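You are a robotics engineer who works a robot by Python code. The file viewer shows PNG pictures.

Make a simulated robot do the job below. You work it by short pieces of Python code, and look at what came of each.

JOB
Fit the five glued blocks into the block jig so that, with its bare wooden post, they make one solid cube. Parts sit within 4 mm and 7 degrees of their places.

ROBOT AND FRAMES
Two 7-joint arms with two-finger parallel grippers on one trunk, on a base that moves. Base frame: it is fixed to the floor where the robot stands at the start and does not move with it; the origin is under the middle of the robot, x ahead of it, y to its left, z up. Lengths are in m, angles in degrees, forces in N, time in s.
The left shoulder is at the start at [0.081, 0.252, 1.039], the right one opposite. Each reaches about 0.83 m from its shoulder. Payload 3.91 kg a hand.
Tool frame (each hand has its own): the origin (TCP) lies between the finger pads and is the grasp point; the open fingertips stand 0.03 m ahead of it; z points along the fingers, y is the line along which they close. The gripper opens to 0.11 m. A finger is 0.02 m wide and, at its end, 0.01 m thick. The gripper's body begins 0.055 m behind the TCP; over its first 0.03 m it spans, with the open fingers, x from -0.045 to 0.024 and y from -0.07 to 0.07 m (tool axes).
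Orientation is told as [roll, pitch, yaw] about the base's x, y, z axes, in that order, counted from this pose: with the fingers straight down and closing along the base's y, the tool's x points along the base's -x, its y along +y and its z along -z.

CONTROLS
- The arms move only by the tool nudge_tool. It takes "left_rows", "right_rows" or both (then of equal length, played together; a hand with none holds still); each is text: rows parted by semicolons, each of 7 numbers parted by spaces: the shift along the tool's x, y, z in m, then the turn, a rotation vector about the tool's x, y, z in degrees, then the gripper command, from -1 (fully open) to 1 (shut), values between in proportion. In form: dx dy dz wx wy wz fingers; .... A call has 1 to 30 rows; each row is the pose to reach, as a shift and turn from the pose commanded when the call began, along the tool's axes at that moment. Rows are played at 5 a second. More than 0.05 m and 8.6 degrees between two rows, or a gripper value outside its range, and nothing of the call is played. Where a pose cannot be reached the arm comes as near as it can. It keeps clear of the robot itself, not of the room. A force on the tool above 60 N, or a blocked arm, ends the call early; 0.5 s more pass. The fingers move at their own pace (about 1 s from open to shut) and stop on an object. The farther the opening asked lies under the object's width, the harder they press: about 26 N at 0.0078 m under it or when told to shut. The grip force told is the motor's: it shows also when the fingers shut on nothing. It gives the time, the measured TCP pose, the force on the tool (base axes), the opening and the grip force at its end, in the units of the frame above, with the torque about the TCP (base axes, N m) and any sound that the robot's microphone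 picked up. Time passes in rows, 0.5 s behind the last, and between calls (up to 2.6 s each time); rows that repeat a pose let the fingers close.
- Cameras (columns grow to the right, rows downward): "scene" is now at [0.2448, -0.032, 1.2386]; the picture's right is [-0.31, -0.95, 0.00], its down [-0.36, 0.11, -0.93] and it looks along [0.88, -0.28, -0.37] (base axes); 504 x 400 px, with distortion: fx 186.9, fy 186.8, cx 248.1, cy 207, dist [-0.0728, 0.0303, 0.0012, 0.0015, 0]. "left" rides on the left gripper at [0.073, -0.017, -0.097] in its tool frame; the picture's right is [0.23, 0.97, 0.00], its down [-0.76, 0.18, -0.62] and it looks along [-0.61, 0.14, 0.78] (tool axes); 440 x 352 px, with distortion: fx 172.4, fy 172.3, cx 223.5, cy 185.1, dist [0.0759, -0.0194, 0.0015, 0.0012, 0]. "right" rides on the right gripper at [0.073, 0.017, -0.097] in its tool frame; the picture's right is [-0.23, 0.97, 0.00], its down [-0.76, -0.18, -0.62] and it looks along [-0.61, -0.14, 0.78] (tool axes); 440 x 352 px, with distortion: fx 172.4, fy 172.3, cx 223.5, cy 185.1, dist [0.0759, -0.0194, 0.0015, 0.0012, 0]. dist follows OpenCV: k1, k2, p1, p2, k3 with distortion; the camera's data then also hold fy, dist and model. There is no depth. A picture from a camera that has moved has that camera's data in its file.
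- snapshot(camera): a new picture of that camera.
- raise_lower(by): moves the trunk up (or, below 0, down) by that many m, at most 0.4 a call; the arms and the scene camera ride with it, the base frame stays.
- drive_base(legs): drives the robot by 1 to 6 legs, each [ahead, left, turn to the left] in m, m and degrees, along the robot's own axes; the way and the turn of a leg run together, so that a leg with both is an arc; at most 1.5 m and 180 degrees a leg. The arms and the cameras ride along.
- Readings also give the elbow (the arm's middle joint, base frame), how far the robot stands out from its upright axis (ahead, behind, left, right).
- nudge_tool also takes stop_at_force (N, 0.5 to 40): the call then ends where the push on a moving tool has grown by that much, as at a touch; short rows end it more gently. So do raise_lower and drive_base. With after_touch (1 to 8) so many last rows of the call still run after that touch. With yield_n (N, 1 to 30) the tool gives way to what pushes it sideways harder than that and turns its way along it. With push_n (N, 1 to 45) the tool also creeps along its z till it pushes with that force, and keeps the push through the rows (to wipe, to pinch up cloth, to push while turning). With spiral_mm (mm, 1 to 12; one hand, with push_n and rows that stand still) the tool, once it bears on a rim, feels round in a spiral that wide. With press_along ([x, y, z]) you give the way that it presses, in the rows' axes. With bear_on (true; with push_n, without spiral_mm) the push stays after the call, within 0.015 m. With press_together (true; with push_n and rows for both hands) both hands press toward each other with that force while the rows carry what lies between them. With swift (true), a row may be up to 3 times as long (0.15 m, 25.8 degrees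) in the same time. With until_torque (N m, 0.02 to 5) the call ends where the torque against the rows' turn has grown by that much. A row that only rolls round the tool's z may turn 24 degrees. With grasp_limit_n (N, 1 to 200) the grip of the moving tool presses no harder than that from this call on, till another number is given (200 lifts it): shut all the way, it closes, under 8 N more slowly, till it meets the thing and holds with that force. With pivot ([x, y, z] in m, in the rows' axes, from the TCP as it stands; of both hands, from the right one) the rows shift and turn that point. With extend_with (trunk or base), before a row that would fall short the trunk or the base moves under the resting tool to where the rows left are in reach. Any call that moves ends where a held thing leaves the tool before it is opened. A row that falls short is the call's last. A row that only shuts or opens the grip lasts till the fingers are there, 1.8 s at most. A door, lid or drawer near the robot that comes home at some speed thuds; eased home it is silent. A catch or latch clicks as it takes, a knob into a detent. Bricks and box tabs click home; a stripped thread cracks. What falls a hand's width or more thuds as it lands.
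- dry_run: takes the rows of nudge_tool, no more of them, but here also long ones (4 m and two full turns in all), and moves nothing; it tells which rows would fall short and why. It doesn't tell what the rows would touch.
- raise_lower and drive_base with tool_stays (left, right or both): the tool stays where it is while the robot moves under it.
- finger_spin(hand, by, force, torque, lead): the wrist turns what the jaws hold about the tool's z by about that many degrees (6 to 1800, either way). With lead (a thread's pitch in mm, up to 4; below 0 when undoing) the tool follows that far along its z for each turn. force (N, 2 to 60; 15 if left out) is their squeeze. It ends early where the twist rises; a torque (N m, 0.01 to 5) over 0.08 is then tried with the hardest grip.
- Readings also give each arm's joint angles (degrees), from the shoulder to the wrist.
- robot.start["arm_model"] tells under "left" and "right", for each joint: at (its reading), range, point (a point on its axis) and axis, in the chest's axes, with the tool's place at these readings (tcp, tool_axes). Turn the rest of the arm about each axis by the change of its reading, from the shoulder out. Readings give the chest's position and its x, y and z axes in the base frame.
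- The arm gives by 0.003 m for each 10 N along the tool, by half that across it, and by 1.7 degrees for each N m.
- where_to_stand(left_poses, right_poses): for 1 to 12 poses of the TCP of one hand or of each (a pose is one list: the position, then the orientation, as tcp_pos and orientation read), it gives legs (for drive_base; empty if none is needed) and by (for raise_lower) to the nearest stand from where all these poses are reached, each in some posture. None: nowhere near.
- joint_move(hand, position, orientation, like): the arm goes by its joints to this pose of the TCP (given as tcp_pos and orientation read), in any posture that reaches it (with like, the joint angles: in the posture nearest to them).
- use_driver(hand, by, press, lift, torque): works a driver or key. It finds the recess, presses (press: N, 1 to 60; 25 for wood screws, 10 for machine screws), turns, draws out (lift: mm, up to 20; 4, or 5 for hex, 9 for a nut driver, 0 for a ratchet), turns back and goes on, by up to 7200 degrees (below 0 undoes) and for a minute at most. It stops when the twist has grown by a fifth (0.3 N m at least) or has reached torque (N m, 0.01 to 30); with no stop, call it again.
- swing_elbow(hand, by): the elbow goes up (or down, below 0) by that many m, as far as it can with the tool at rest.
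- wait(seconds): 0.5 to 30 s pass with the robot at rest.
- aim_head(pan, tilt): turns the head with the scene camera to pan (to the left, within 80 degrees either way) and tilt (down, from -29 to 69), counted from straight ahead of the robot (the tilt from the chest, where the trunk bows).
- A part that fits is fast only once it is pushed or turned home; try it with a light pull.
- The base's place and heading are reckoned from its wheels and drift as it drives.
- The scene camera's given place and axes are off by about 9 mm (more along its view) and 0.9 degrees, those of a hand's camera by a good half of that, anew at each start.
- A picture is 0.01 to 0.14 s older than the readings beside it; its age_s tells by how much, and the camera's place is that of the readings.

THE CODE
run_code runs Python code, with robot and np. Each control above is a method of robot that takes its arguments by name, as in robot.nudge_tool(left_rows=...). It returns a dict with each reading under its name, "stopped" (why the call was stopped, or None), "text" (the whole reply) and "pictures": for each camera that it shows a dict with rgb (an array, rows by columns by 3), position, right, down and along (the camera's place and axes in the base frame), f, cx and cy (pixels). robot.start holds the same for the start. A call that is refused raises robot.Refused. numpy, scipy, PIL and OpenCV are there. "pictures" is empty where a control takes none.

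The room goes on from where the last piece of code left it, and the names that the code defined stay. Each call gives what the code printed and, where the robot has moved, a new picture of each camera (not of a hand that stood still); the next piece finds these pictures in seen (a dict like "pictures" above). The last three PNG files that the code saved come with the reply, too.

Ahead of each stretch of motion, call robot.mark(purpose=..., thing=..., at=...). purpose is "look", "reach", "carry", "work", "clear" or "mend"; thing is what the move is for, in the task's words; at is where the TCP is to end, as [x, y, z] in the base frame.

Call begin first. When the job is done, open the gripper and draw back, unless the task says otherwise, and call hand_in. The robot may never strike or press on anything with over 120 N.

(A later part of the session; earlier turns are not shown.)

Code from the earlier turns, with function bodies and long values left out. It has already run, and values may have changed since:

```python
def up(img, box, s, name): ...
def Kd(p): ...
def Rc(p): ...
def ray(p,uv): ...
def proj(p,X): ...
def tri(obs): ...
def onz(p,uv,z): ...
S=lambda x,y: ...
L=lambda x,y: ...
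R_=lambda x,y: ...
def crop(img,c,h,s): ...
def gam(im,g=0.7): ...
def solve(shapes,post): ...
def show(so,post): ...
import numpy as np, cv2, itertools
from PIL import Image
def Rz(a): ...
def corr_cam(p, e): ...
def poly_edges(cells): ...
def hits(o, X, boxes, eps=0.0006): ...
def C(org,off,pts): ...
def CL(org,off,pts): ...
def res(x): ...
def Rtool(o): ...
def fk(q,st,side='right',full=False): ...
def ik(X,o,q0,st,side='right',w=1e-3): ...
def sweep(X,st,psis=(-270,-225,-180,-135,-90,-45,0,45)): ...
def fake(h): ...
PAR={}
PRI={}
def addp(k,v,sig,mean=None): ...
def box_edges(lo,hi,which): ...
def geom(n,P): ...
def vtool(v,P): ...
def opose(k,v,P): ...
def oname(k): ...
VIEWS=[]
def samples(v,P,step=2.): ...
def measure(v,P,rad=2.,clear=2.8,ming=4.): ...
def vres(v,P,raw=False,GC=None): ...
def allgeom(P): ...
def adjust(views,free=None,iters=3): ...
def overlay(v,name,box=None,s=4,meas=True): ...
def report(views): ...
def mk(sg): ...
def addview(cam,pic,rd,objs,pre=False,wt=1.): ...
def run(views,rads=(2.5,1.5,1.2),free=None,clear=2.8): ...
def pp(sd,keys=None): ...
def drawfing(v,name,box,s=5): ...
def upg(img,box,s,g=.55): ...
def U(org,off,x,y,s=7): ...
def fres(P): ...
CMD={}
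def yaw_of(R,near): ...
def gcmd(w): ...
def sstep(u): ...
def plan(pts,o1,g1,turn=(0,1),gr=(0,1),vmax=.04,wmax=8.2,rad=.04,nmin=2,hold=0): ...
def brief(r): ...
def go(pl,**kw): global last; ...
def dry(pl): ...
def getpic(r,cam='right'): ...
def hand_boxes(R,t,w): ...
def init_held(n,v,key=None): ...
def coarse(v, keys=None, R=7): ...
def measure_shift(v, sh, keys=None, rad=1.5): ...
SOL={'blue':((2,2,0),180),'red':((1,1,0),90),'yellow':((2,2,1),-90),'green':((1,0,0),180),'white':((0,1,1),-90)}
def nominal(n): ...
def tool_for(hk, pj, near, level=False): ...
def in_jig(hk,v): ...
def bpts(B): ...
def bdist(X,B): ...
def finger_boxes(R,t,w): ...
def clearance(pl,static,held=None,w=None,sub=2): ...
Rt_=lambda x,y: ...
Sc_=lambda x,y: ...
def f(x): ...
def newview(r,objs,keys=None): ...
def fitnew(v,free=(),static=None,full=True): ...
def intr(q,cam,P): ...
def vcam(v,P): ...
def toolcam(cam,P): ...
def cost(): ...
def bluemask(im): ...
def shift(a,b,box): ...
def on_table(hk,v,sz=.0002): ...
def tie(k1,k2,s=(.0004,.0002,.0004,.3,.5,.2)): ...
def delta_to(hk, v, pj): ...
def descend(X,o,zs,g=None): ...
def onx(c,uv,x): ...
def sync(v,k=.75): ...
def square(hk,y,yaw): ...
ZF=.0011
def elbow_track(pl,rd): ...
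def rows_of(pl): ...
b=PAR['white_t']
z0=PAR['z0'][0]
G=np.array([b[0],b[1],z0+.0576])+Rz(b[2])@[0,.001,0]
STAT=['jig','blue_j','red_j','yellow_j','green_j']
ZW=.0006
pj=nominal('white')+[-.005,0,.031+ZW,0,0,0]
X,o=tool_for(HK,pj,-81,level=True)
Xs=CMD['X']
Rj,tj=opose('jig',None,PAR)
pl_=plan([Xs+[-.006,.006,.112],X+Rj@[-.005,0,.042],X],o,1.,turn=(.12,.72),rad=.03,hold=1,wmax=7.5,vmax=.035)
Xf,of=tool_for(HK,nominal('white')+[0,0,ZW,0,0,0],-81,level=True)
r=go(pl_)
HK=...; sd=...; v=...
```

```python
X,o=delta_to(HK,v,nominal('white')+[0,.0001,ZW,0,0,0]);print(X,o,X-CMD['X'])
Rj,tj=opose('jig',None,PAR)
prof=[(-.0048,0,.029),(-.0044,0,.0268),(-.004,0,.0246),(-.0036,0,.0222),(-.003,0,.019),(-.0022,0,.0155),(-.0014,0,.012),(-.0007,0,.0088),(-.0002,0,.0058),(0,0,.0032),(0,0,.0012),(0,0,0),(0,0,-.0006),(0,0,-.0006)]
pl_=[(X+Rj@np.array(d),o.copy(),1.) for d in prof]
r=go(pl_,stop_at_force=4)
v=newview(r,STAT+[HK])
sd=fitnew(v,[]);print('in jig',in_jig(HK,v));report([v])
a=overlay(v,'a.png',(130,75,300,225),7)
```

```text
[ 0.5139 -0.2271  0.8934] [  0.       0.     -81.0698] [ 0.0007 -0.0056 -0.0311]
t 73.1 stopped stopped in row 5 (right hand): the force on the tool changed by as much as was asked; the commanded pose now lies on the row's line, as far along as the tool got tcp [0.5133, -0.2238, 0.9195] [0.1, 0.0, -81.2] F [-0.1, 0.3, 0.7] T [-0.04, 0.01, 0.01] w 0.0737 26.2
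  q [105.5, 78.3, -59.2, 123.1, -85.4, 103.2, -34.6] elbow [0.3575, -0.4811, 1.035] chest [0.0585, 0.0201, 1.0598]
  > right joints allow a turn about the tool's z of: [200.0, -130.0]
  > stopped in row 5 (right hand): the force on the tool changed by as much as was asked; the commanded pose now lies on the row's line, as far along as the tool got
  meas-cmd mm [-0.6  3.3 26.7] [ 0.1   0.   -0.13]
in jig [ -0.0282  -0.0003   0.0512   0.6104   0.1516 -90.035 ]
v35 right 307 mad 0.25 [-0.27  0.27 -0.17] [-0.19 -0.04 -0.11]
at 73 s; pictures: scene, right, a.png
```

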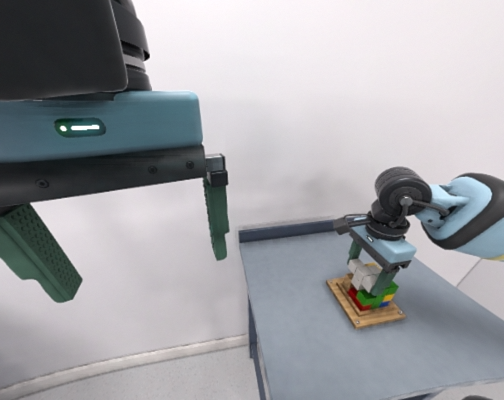

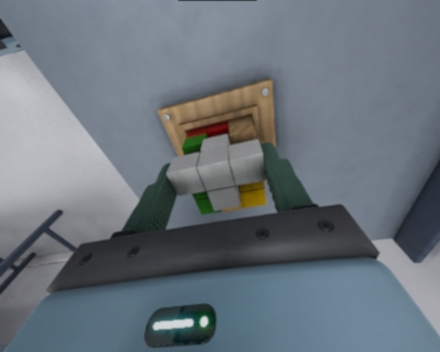

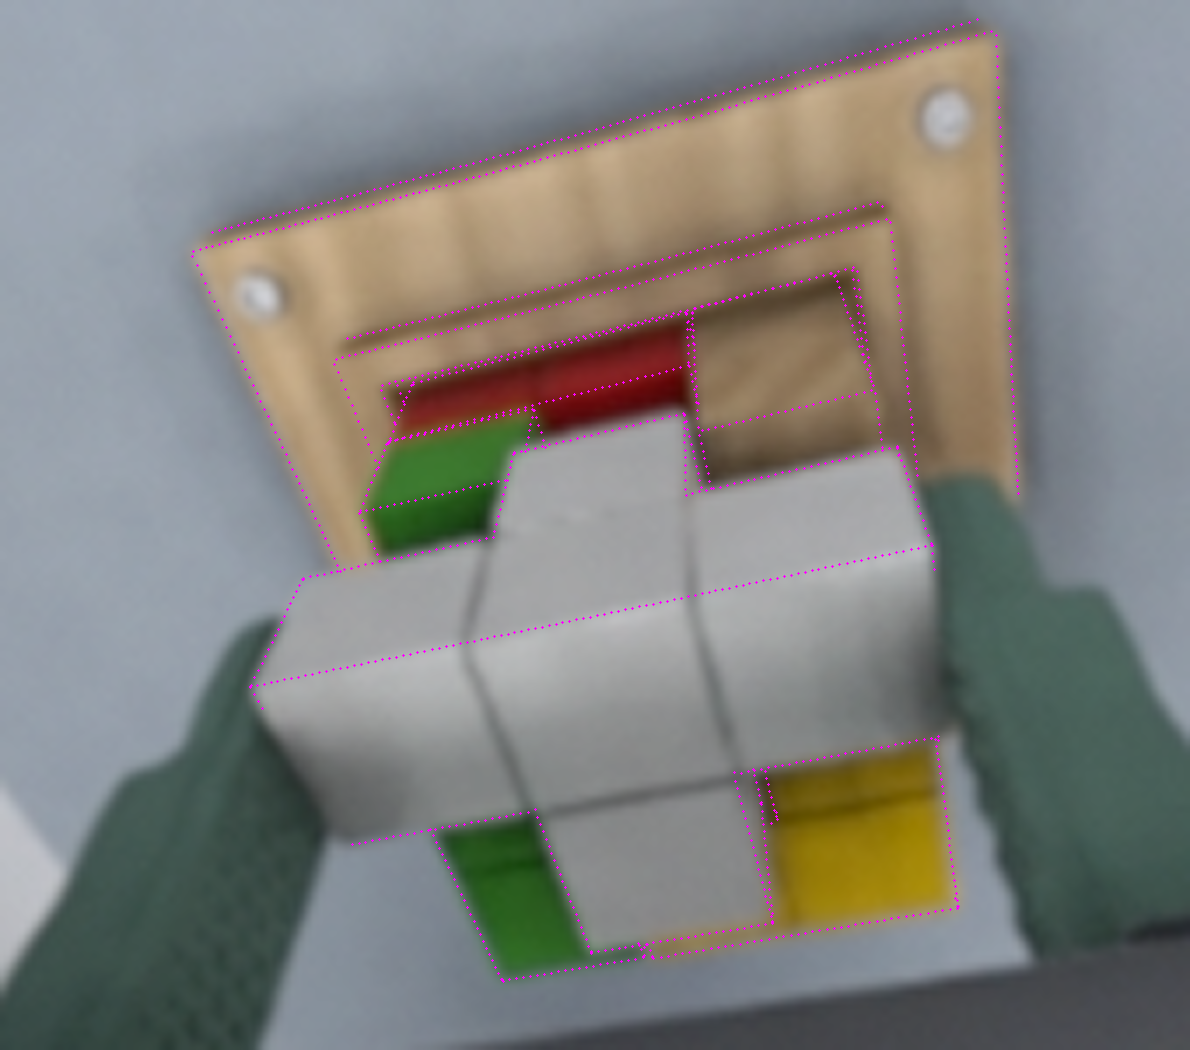

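```python
print(r['text'])
v34=VIEWS[-2]
sd=run(VIEWS[-8:],(1.5,1.2),free=[x['key'] for x in VIEWS[-8:]]+['green_j','yellow_j','red_j',HK,'white_h'],clear=2.2)
pp(sd,['green_j','yellow_j','red_j',HK]);print(in_jig(HK,v34),in_jig(HK,v))
def corner(k,c,vv):
    Rj,tj=opose('jig',vv,PAR);R,t=opose(k,vv,PAR);return np.round(Rj.T@(R@np.array(c)+t-tj)*1000,2)
h=.0121
print('green arm top edge',corner('green_j',(.025+h,-h,.0492),v),corner('green_j',(h,-h,.0492),v))
print('green top edge',corner('green_j',(h,-h,.0742),v),corner('green_j',(-h,-h,.0742),v))
print('yellow edge',corner('yellow_j',(h,-.025-h,.0492),v),corner('yellow_j',(h,-h,.0492),v))
print('white foot',[corner(HK,(x,y,0),v) for x in(-h,h) for y in(-h,h)])
print('white tongue',[corner(HK,(x,.025+h,.025),v) for x in(-h,h)])
for vv in(v34,v):
  for m in vv['meas']:
    w_=dict(vv);w_['meas']=[m];e=vres(w_,PAR,True)
    print(m['k'],[(int(i),int((m['ei']==i).sum()),round(float(np.median(e[m['ei']==i])),2)) for i in np.unique(m['ei'])])
Image.fromarray(np.hstack([upg(v34['pic']['rgb'],(180,110,270,220),8,.7),upg(v['pic']['rgb'],(180,110,270,220),8,.7)])).save('a.png')
up(gam(seen['scene']['rgb'],.8),(320,245,420,335),10,'b.png')
```

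```text
time: 73.1
left_tcp_pos: [0.3431, 0.1251, 1.1456]
left_orientation: [0.0, -0.1, 19.9]
left_force: [-0.5, 0.7, -0.2]
left_ft_torque: [0.02, -0.01, -0.01]
left_grip_width: 0.11
left_grip_force: 0.1
left_joint angles: [146.9, 8.7, -64.6, 95.1, -61.3, 114.2, -81.8]
left_elbow: [0.2597, 0.3876, 1.1938]
right_tcp_pos: [0.5133, -0.2238, 0.9195]
right_orientation: [0.1, 0.0, -81.2]
right_force: [-0.1, 0.3, 0.7]
right_ft_torque: [-0.04, 0.01, 0.01]
right_grip_width: 0.0737
right_grip_force: 26.2
right_joint angles: [105.5, 78.3, -59.2, 123.1, -85.4, 103.2, -34.6]
right_elbow: [0.3575, -0.4811, 1.035]
right joints allow a turn about the tool's z of: [200.0, -130.0]
trunk travel left (down, up): [-0.311, 0.203]
robot x, y, heading: [-0.0024, -0.0007, 20.0]
stands out: [0.466, 0.314, 0.341, 0.645]
chest position: [0.0585, 0.0201, 1.0598]
chest axes: [[0.7884, 0.2851, -0.545], [-0.3401, 0.9404, -0.0001], [0.5125, 0.1855, 0.8384]]
head pan, tilt: [-20.1, 28.7]
stopped in row 5 (right hand): the force on the tool changed by as much as was asked; the commanded pose now lies on the row's line, as far along as the tool got
red_j [0.0003, 0.0005, 0.00057, 0.46292, 0.2094, 90.63097] +- [0.0001, 0.0001, 0.0001, 0.1202, 0.1246, 0.1688]
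yellow_j [0.02656, 0.02518, 0.02544, 0.14404, -0.12033, -89.82102] +- [0.0002, 0.0001, 0.0001, 0.1794, 0.1332, 0.1335]
green_j [0.00055, -0.0254, 0.00098, 0.40329, -0.18067, 179.62608] +- [0.0001, 0.0001, 0.0001, 0.1647, 0.1504, 0.1326]
white_2_h [-0.00122, 4e-05, -0.05745, 0.448, 0.0846, -89.62205] +- [0.0001, 0.0001, 0.0001, 0.0864, 0.1654, 0.1064]
[ -0.0305   0.0004   0.0567   0.4838   0.1709 -90.0117] [ -0.0281  -0.0003   0.0511   0.598    0.1637 -89.9826]
green arm top edge [-36.32 -12.71  50.21] [-11.32 -12.87  50.13]
green top edge [-11.24 -12.7   75.13] [ 12.96 -12.86  75.05]
yellow edge [-10.63  13.07  74.57] [14.37 13.15 74.63]
white foot [array([-40.23,  11.8 ,  51.04]), array([-16.03,  11.81,  51.29]), array([-40.22, -12.4 ,  50.97]), array([-16.02, -12.39,  51.22])]
white tongue [array([ 8.71, 11.74, 76.55]), array([  8.71, -12.46,  76.48])]
jig [(0, 18, 0.02), (4, 25, 0.03), (8, 2, -0.11), (12, 11, 0.2), (14, 37, -0.03), (20, 3, -0.23), (22, 23, 0.08), (26, 4, -0.17), (30, 1, -0.15), (33, 8, 0.19)]
red_j [(10, 9, 0.38), (11, 10, -0.18), (12, 1, -0.0), (13, 1, 0.17), (15, 1, 0.42), (23, 6, 0.57), (24, 8, -0.27)]
yellow_j [(1, 9, -0.04), (11, 2, -0.12), (30, 10, 0.05), (32, 7, 0.06)]
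green_j [(3, 2, 0.04), (6, 7, 0.14), (7, 7, -0.05), (9, 2, 0.27), (19, 2, -0.06), (29, 7, -0.01), (31, 7, -0.06)]
white_2_h [(0, 10, 0.02), (1, 13, -0.2), (3, 11, 0.12), (6, 1, 0.0), (8, 7, 0.23), (10, 11, 0.18), (11, 15, -0.41), (13, 10, 0.32), (15, 1, -0.32), (17, 4, -0.01), (20, 8, -0.32), (27, 5, -0.16), (29, 16, -0.03), (31, 11, 0.0), (33, 3, -0.45), (35, 9, 0.09), (36, 1, -0.1)]
jig [(0, 19, 0.02), (4, 27, -0.02), (8, 3, -0.33), (12, 10, 0.16), (14, 38, -0.04), (20, 2, 0.02), (22, 24, 0.05), (26, 2, -0.29), (30, 2, -0.54), (33, 8, 0.3)]
red_j [(10, 9, 0.41), (11, 10, -0.24), (13, 1, 0.14), (23, 5, 0.62), (24, 8, -0.36)]
yellow_j [(1, 1, -0.07), (11, 3, 0.14), (30, 10, 0.0), (32, 7, 0.02)]
green_j [(3, 2, 0.0), (6, 7, 0.21), (7, 8, 0.09), (9, 2, 0.24), (19, 3, 0.12), (29, 7, 0.05), (31, 5, -0.16)]
white_2_h [(0, 11, 0.09), (1, 13, -0.2), (3, 11, 0.08), (6, 1, -0.04), (8, 7, 0.29), (10, 11, 0.19), (11, 15, -0.38), (13, 11, 0.27), (15, 1, -0.35), (17, 3, 0.02), (20, 8, -0.32), (27, 5, -0.15), (29, 16, -0.11), (33, 3, -0.48), (35, 9, 0.06)]
at 73 s; pictures: a.png, b.png
```

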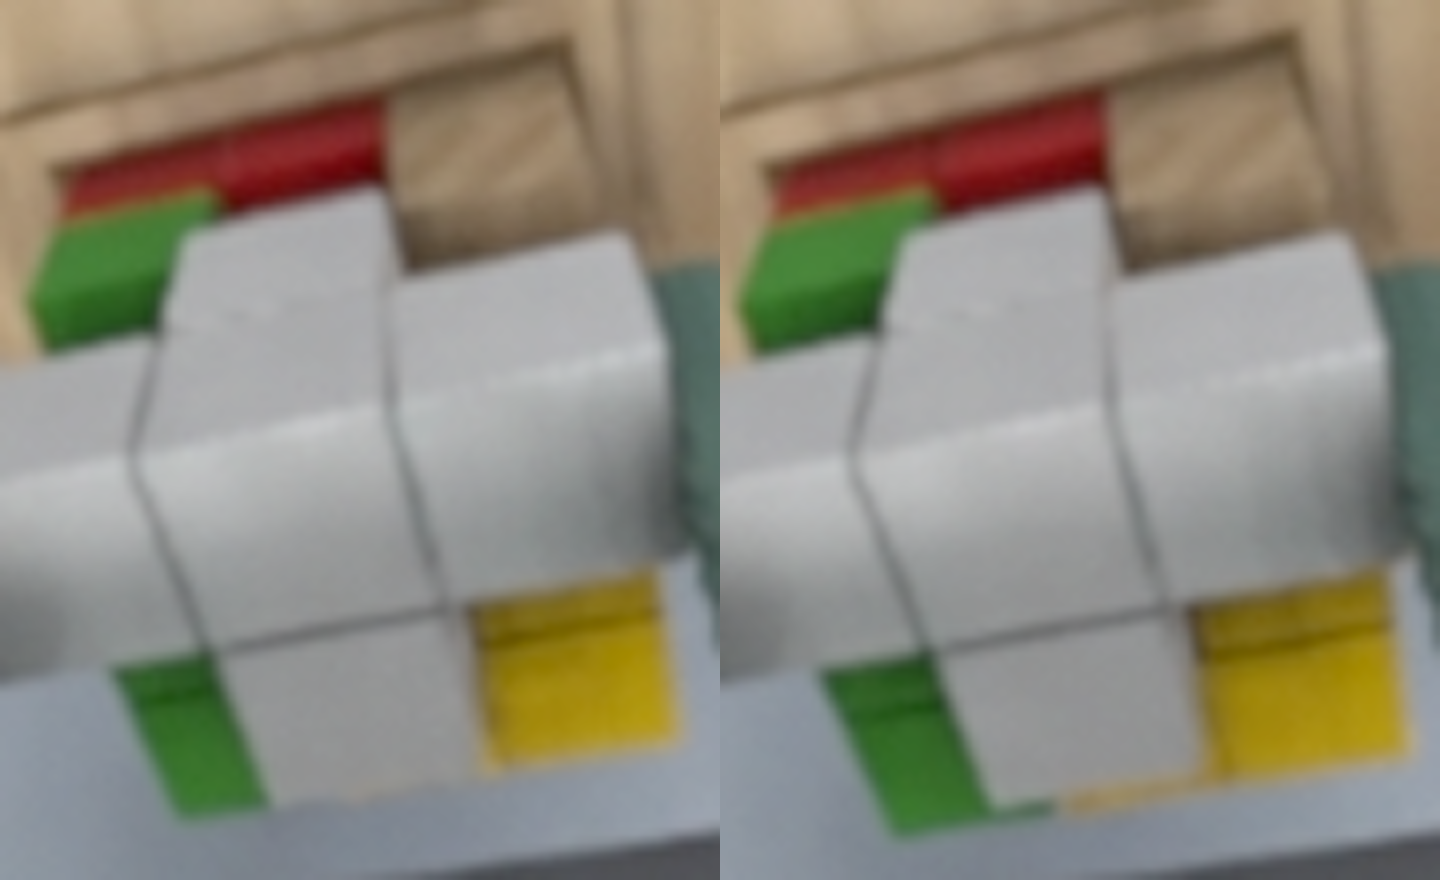

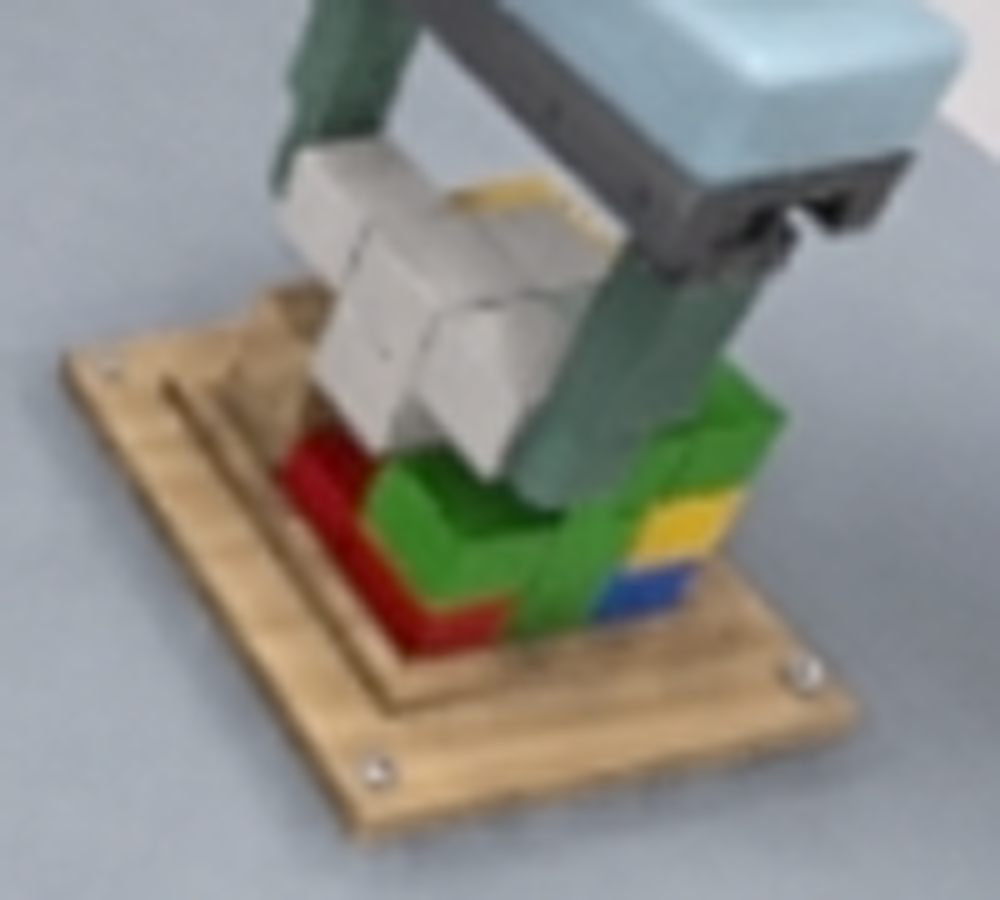

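```python
X,o=delta_to(HK,v,nominal('white')+[0,.00028,ZW,0,0,0]);print(X,o,Rj.T@(X-CMD['X']))
robot.mark(purpose="mend",thing="white block (centre it in its slot after a light touch)",at=np.round(X,4).tolist())
prof=[(-.0031,0,.0265),(-.0031,0,.0255),(-.003,0,.024),(-.0028,0,.0222),(-.0025,0,.0198),(-.002,0,.0168),(-.0014,0,.0135),(-.0008,0,.010),(-.0003,0,.0068),(0,0,.0038),(0,0,.0015),(0,0,0),(0,0,-.0005),(0,0,-.0005)]
pl_=[(X+Rj@np.array(d),o.copy(),1.) for d in prof]
r=go(pl_,stop_at_force=4)
addp('white_3_h',PAR[HK],[.003]*3+[2,3,2]);tie(HK,'white_3_h');HK='white_3_h'
v=newview(r,STAT+[HK])
sd=fitnew(v,[HK]);print('in jig',in_jig(HK,v),PAR[HK]);report([v])
a=overlay(v,'a.png',(130,75,300,225),7)
```

```text
[ 0.5144 -0.2268  0.894 ] [  0.1      0.     -81.2174] [ 0.0031  0.0006 -0.0255]
t 74.5 stopped stopped in row 5 (right hand): the force on the tool changed by as much as was asked; the commanded pose now lies on the row's line, as far along as the tool got tcp [0.5145, -0.2236, 0.9186] [0.1, 0.0, -81.2] F [0.5, 0.3, 0.7] T [-0.03, -0.03, -0.01] w 0.0737 26.0
  q [105.4, 78.1, -59.1, 122.9, -85.5, 103.2, -34.6] elbow [0.357, -0.4826, 1.0356] chest [0.0585, 0.02, 1.0598]
  > right joints allow a turn about the tool's z of: [200.0, -130.0]
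  > stopped in row 5 (right hand): the force on the tool changed by as much as was asked; the commanded pose now lies on the row's line, as far along as the tool got
  meas-cmd mm [ 0.1  3.2 25.1] [0.   0.   0.02]
in jig [ -0.0287   0.0009   0.0511   0.5239   0.3645 -89.919 ] [ -0.0012   0.0001  -0.0574   0.4911   0.2038 -89.5287]
v36 right 317 mad 0.24 [-0.24  1.05 -0.38] [-0.08 -0.1  -0.1 ]
at 75 s; pictures: scene, a.png
```

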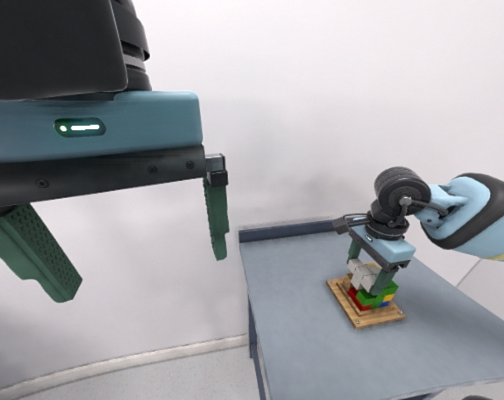

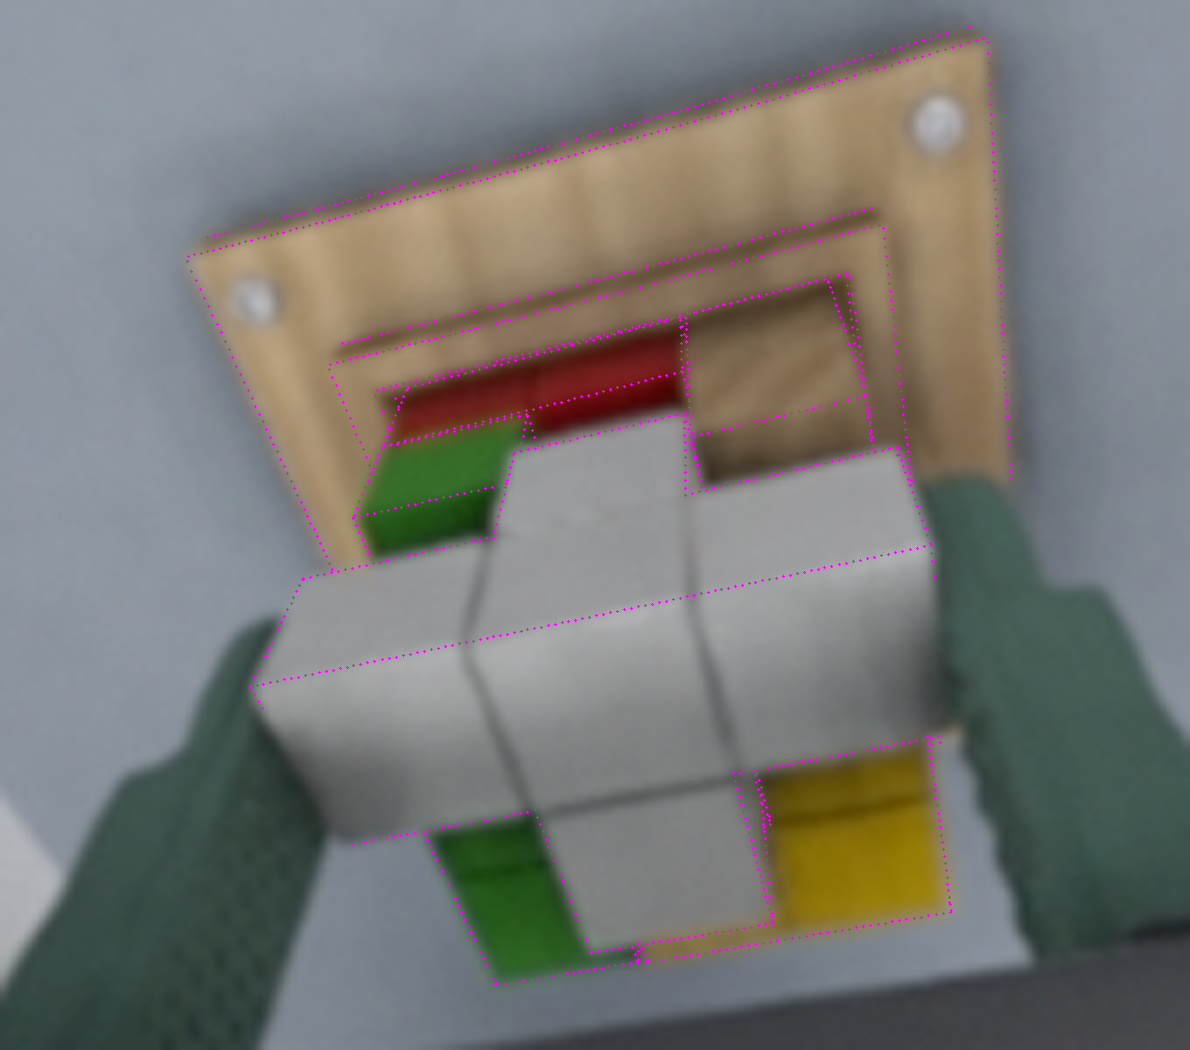

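```python
cur=in_jig(HK,v);X0=CMD['X'].copy();o=CMD['o']+[0,0,-.1]
da=-.0252-cur[0];dz=.0257-cur[2]
sw=[(0,-.0001,-.0004),(0,-.0003,-.0006),(0,-.0005,-.0006),(0,-.0007,-.0006),(0,-.0009,-.0006),(0,-.0011,-.0006),(0,-.0013,-.0007),(0,-.0015,-.0008),(0,-.0015,-.0015),(0,-.0013,-.003),(0,-.001,-.005),(.2*da,-.0009,-.008),(.45*da,-.0009,-.0115),(.7*da,-.0009,-.015),(.9*da,-.0009,-.0185),(da,-.0009,dz+.0036),(da,-.0009,dz+.0014),(da,-.0009,dz),(da,-.0009,dz-.0003),(da,-.0009,dz-.0003)]
pl_=[(X0+Rj@np.array(d),o.copy(),1.) for d in sw]
print(da,dz)
r=go(pl_,stop_at_force=5)
addp('white_4_h',PAR[HK],[.003]*3+[2,3,2]);tie(HK,'white_4_h');HK='white_4_h'
v=newview(r,STAT+[HK])
sd=fitnew(v,[HK]);print('in jig',in_jig(HK,v),PAR[HK]);report([v])
a=overlay(v,'a.png',(130,75,300,225),7)
```

```text
0.003482473547856555 -0.02537354519811813
t 78.7 stopped None tcp [0.5137, -0.2265, 0.8929] [0.1, -0.1, -81.2] F [0.7, 0.6, 2.7] T [-0.09, 0.02, 0.01] w 0.0737 25.9
  q [102.2, 79.4, -60.5, 123.7, -88.3, 99.5, -35.5] elbow [0.3501, -0.4828, 1.0312] chest [0.0584, 0.0201, 1.0598]
  > right joints allow a turn about the tool's z of: [200.0, -130.0]
  meas-cmd mm [-0.5  0.7 -0. ] [ 0.  -0.1  0.1]
in jig [ -0.0248  -0.0002   0.0255   0.6596   0.2947 -89.9532] [ -0.0011   0.0001  -0.0578   0.386    0.1124 -89.5932]
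v37 right 334 mad 0.26 [-0.04 -0.28  0.36] [-0.18 -0.12 -0.03]
at 79 s; pictures: scene, right, a.png
```

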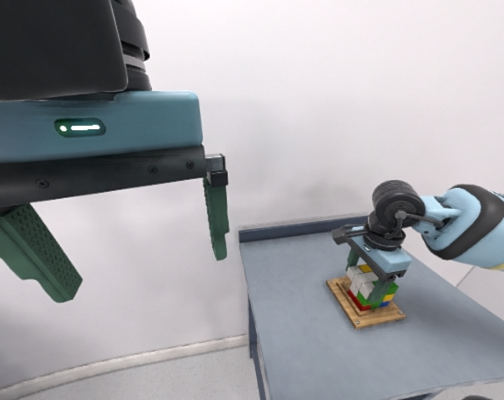

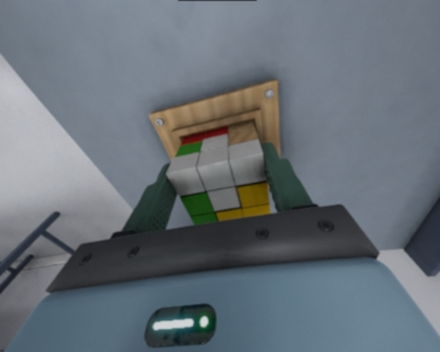

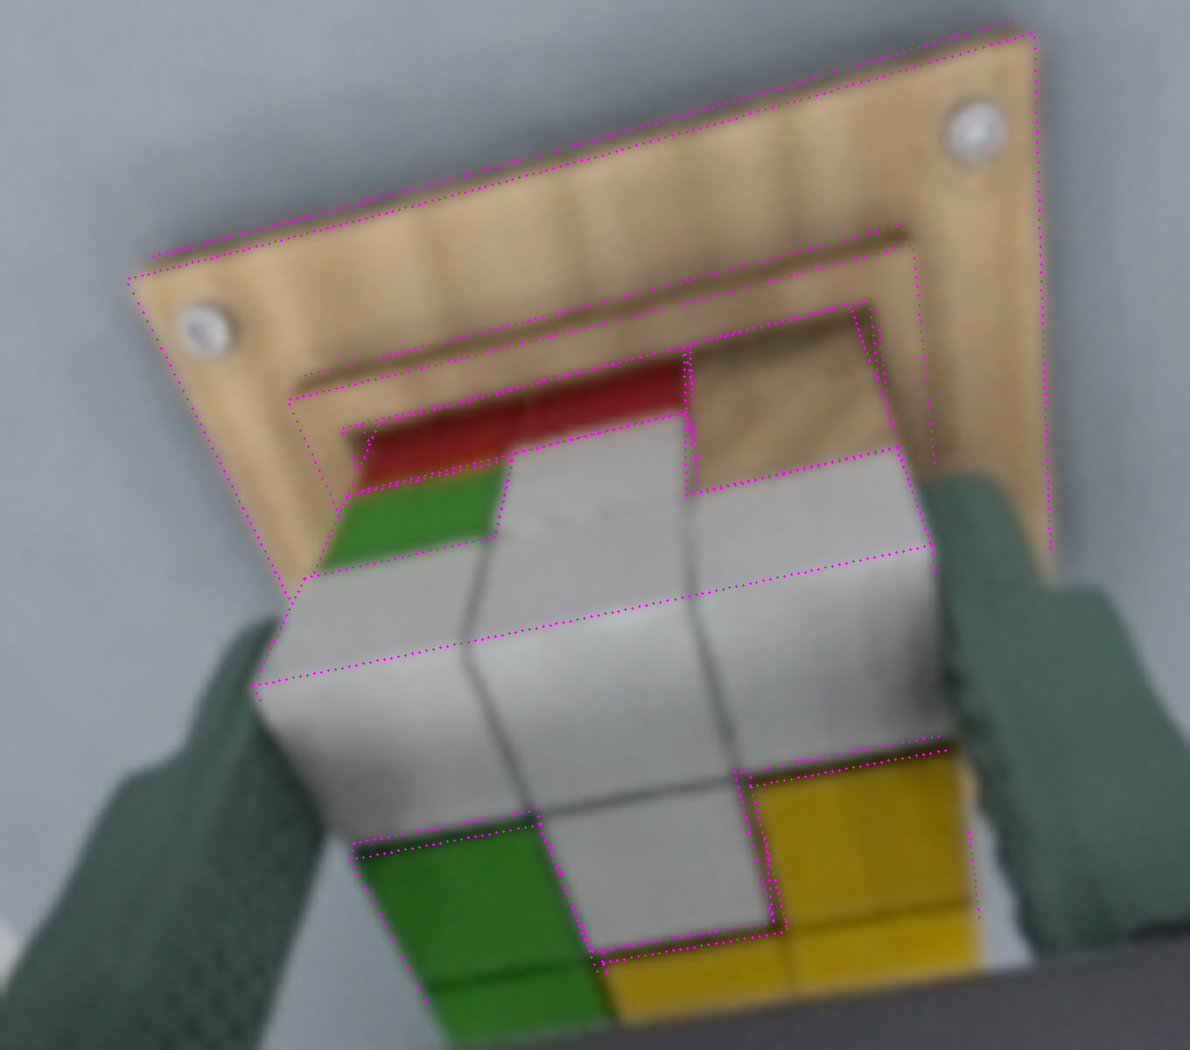

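```python
c=in_jig(HK,v)
addp('white_j',np.r_[c[:3],0,0,c[5]],[.002,.002,.002,1.,1.,2.])
X=CMD['X'].copy();o=CMD['o'].copy()
robot.mark(purpose="clear",thing="white block and the finished cube",at=np.round(X+[0,0,.11],4).tolist())
r=go([(X,o,gcmd(.09)),(X+[0,0,.008],o,gcmd(.096)),(X+[0,0,.025],o,-1.),(X+[0,0,.05],o,-1.),(X+[0,0,.08],o,-1.),(X+[0,0,.102],o,-1.),(X+[0,0,.11],o,-1.)])
# fresh poses for every block, from the last pictures only
FIN=['jig']
for n in SOL:
    addp(n+'_f_j',PAR[n+'_j'],[.002,.002,.002,1.,1.,2.]);FIN.append(n+'_f_j')
v=newview(r,FIN);PRI[v['key']]=(np.zeros(6),np.array([.0015]*3+[.004]*3))
vs=addview('scene',getpic(r,'scene'),r,FIN);PRI[vs['key']]=(np.zeros(6),np.array([.0015]*3+[.004]*3))
vl=addview('left',getpic(r,'left'),r,FIN);PRI[vl['key']]=(np.zeros(6),np.array([.0015]*3+[.004]*3))
for w_ in(v,vs,vl):
    try: c=coarse(w_,R=4);measure_shift(w_,c[1:]);adjust([w_],[w_['key']],3)
    except Exception as e: print(e)
sd=run([v,vs,vl],(2,1.5,1.2),free=FIN[1:]+[w_['key'] for w_ in(v,vs,vl)],clear=2.0);report([v,vs,vl])
for n in SOL:
    d=PAR[n+'_f_j']-nominal(n);d[5]=(d[5]+180)%360-180;print(n,'off mm',np.round(d[:3]*1000,1),'deg',np.round(d[3:],1),'+-',np.round(sd[n+'_f_j'][:3]*1000,1))
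a=overlay(v,'a.png',(160,30,300,170),7);up(gam(v['pic']['rgb'],.8),(160,30,300,170),7,'b.png');up(gam(vs['pic']['rgb'],.8),(320,250,420,335),10,'c.png')
```

```text
t 80.7 stopped None tcp [0.5114, -0.227, 1.0022] [0.2, -0.1, -81.2] F [0.7, 0.8, -0.7] T [0.01, 0.0, -0.01] w 0.1097 0.0
  q [116.0, 74.3, -54.9, 118.3, -77.6, 115.7, -32.6] elbow [0.3751, -0.4655, 1.0564] chest [0.058, 0.0219, 1.0603]
  > right joints allow a turn about the tool's z of: [200.0, -140.0]
  meas-cmd mm [-2.8  0.2 -0.7] [ 0.1 -0.1  0.1]
v38 right 251 mad 0.15 [ 0.38 -0.11  0.87] [ 0.03 -0.07 -0.16]
v39 scene 265 mad 0.17 [-1.48  0.53  1.82] [ 0.05 -0.01  0.07]
v40 left 142 mad 0.16 [ 0.47 -0.25 -1.92] [0.01 0.04 0.03]
blue off mm [0.7 0.9 1.4] deg [-0.1 -0.  -0.2] +- [2.  1.  1.8]
red off mm [-1.6  0.3  0.8] deg [2.5 0.8 1.3] +- [0.2 0.4 0.5]
yellow off mm [3.3 0.8 1.1] deg [2.8 0.3 0.2] +- [0.5 0.5 0.5]
green off mm [ 0.9 -0.6  1.9] deg [ 0.7  0.9 -1. ] +- [0.4 0.4 0.3]
white off mm [-0.2 -0.5  1.1] deg [ 0.  -0.2 -0.3] +- [0.2 0.3 0.3]
at 81 s; pictures: scene, right, a.png, b.png, c.png
```

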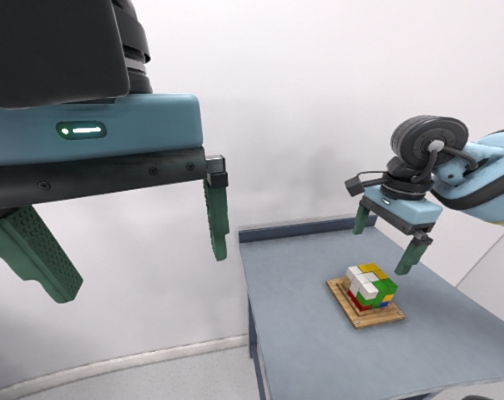

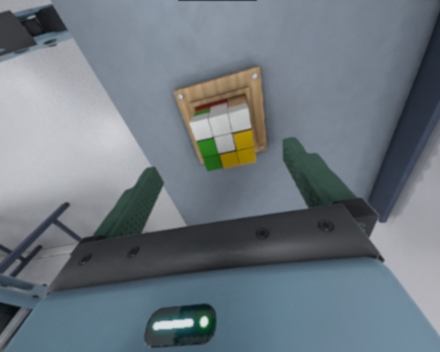

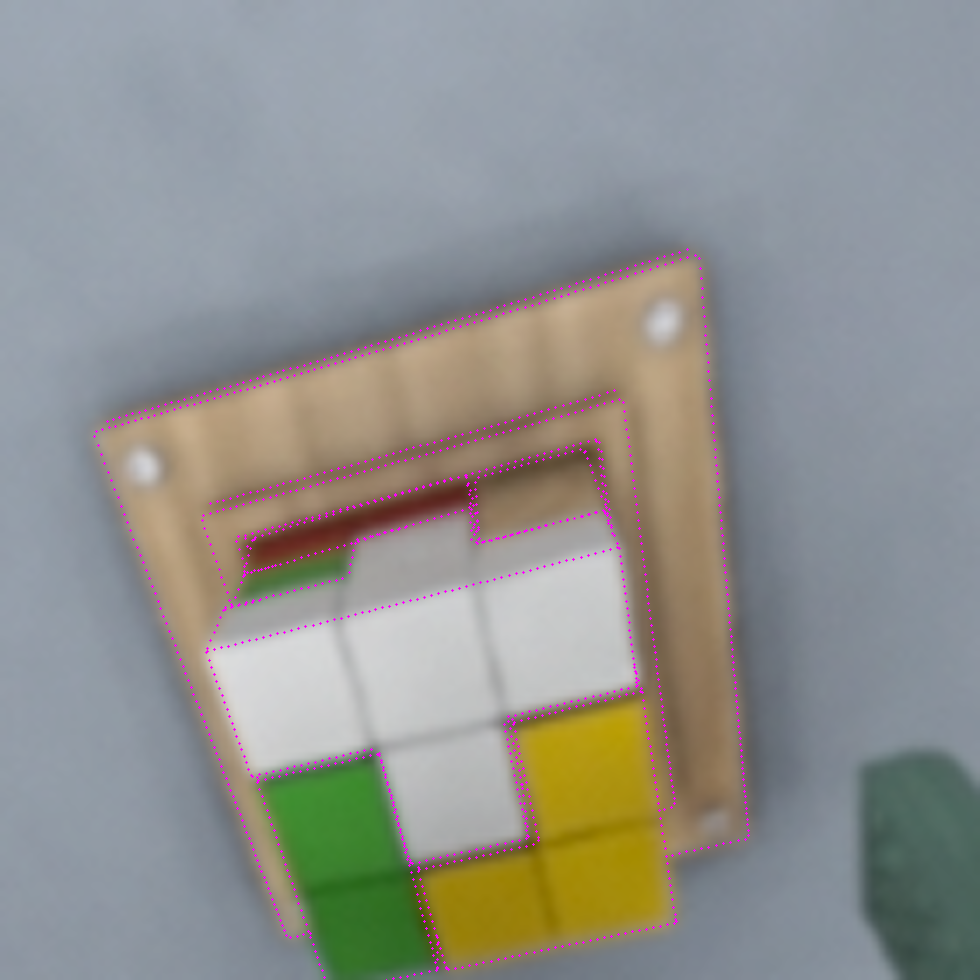

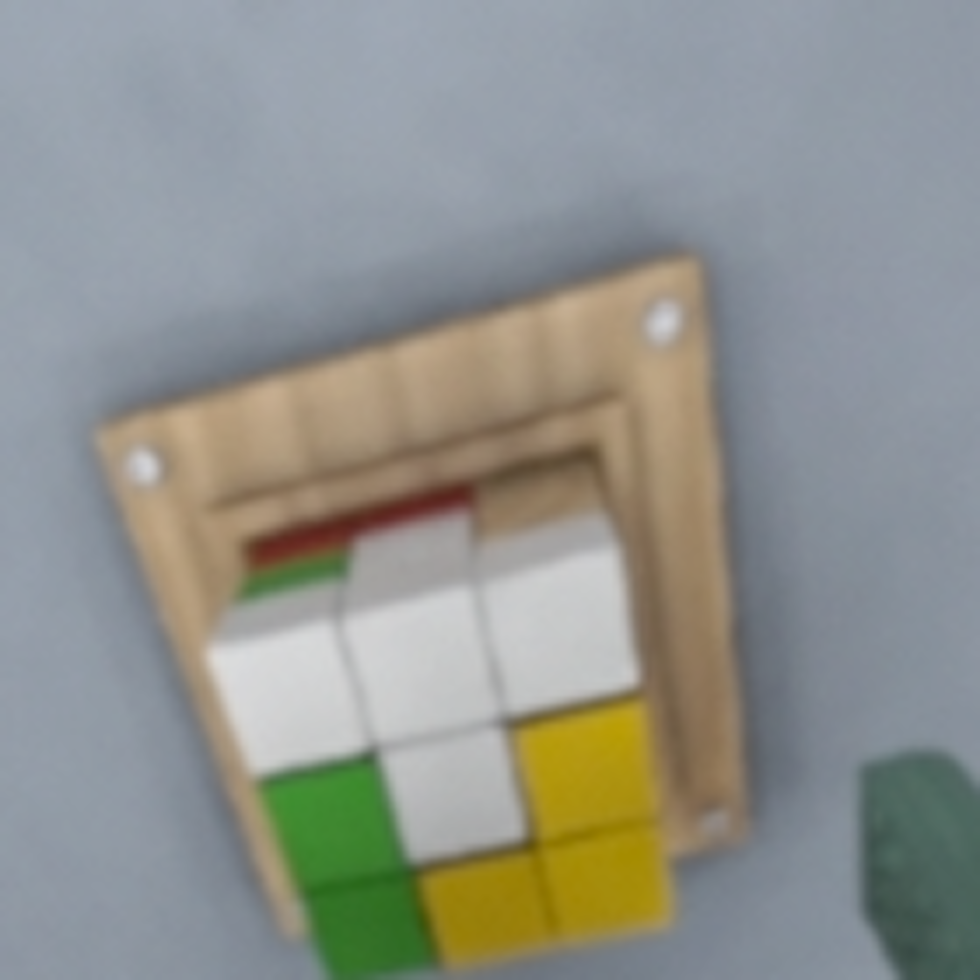

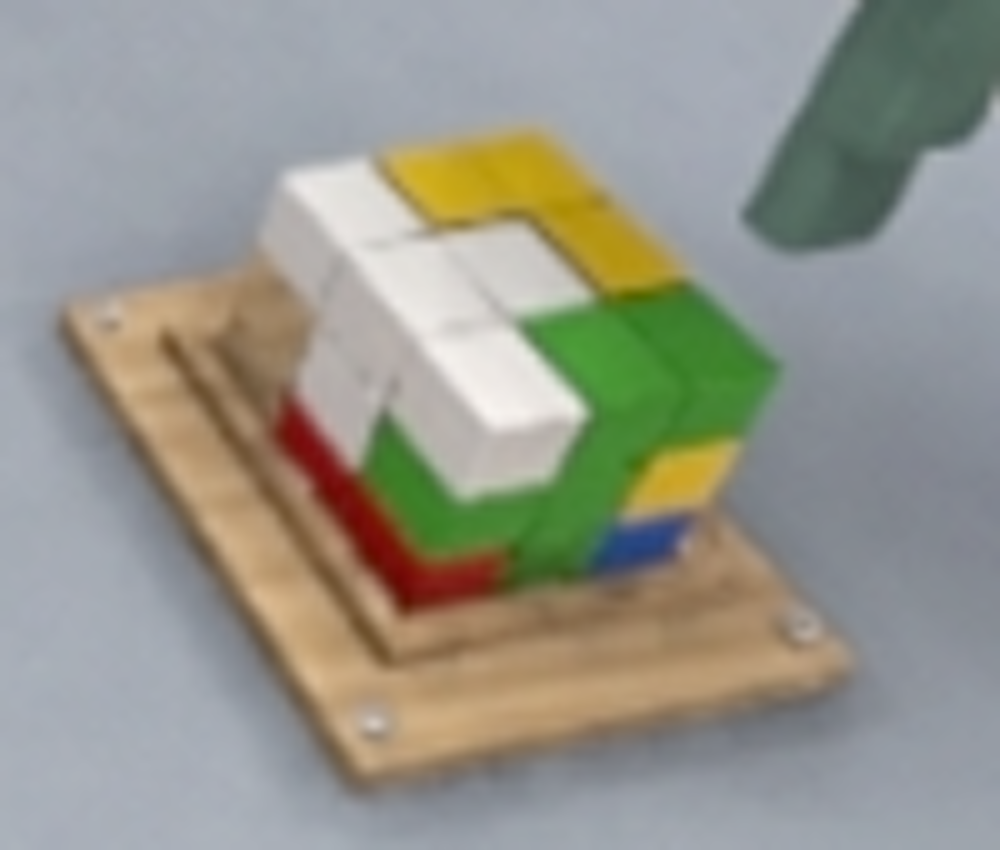

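```python
v37=VIEWS[37];v37['objs']=['jig']+[n+'_f_j' for n in SOL if n!='white']+[HK]
for n in SOL:
    k=n+'_f_j';addp(k,PAR[n+'_j'],[.003,.003,.0005,.15,.15,2.]);PRI[k][0][3:5]=0
VV=[v37,v,vs,vl]
sd=run(VV,(2,1.5,1.2),free=FIN[1:]+[w_['key'] for w_ in VV],clear=2.0);report(VV)
for n in SOL:
    d=PAR[n+'_f_j']-nominal(n)-[0,0,ZF,0,0,0];d[5]=(d[5]+180)%360-180;print(n,'off mm',np.round(d[:3]*1000,1),'deg',np.round(d[3:],1),'+-',np.round(sd[n+'_f_j'][:3]*1000,1))
a=overlay(v,'a.png',(165,55,285,180),8)
```

```text
v37 right 436 mad 0.22 [ 0.01 -0.1   0.47] [-0.25 -0.1  -0.  ]
v38 right 239 mad 0.18 [ 0.59 -0.31  1.01] [ 0.1  -0.01 -0.17]
v39 scene 257 mad 0.15 [-1.39  0.17  1.29] [ 0.05 -0.02  0.09]
v40 left 148 mad 0.19 [ 0.09 -0.33 -2.1 ] [ 0.01 -0.    0.05]
blue off mm [0.9 0.9 0. ] deg [-0.  -0.   0.2] +- [2.1 0.4 0.5]
red off mm [-0.4  0.8  0.7] deg [0.3 0.  1.4] +- [0.1 0.2 0.3]
yellow off mm [ 1.7  0.4 -0.3] deg [-0.1 -0.   0.1] +- [0.3 0.2 0.3]
green off mm [0.4 0.1 0.6] deg [ 0.2 -0.1 -0.3] +- [0.1 0.2 0.2]
white off mm [-0.1 -0.3 -0.2] deg [-0.  -0.  -0.3] +- [0.2 0.2 0.2]
at 81 s; pictures: a.png
```

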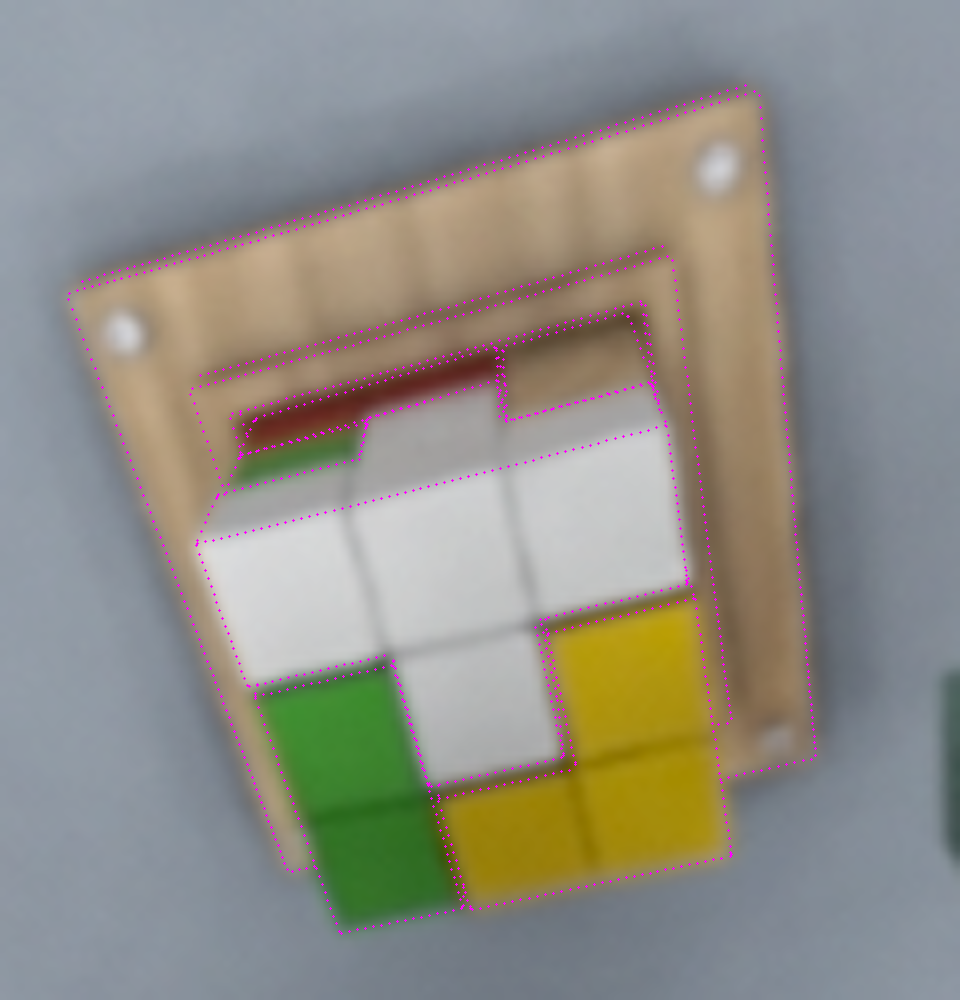

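Request:
hand_in()

```text
Handed in.
```

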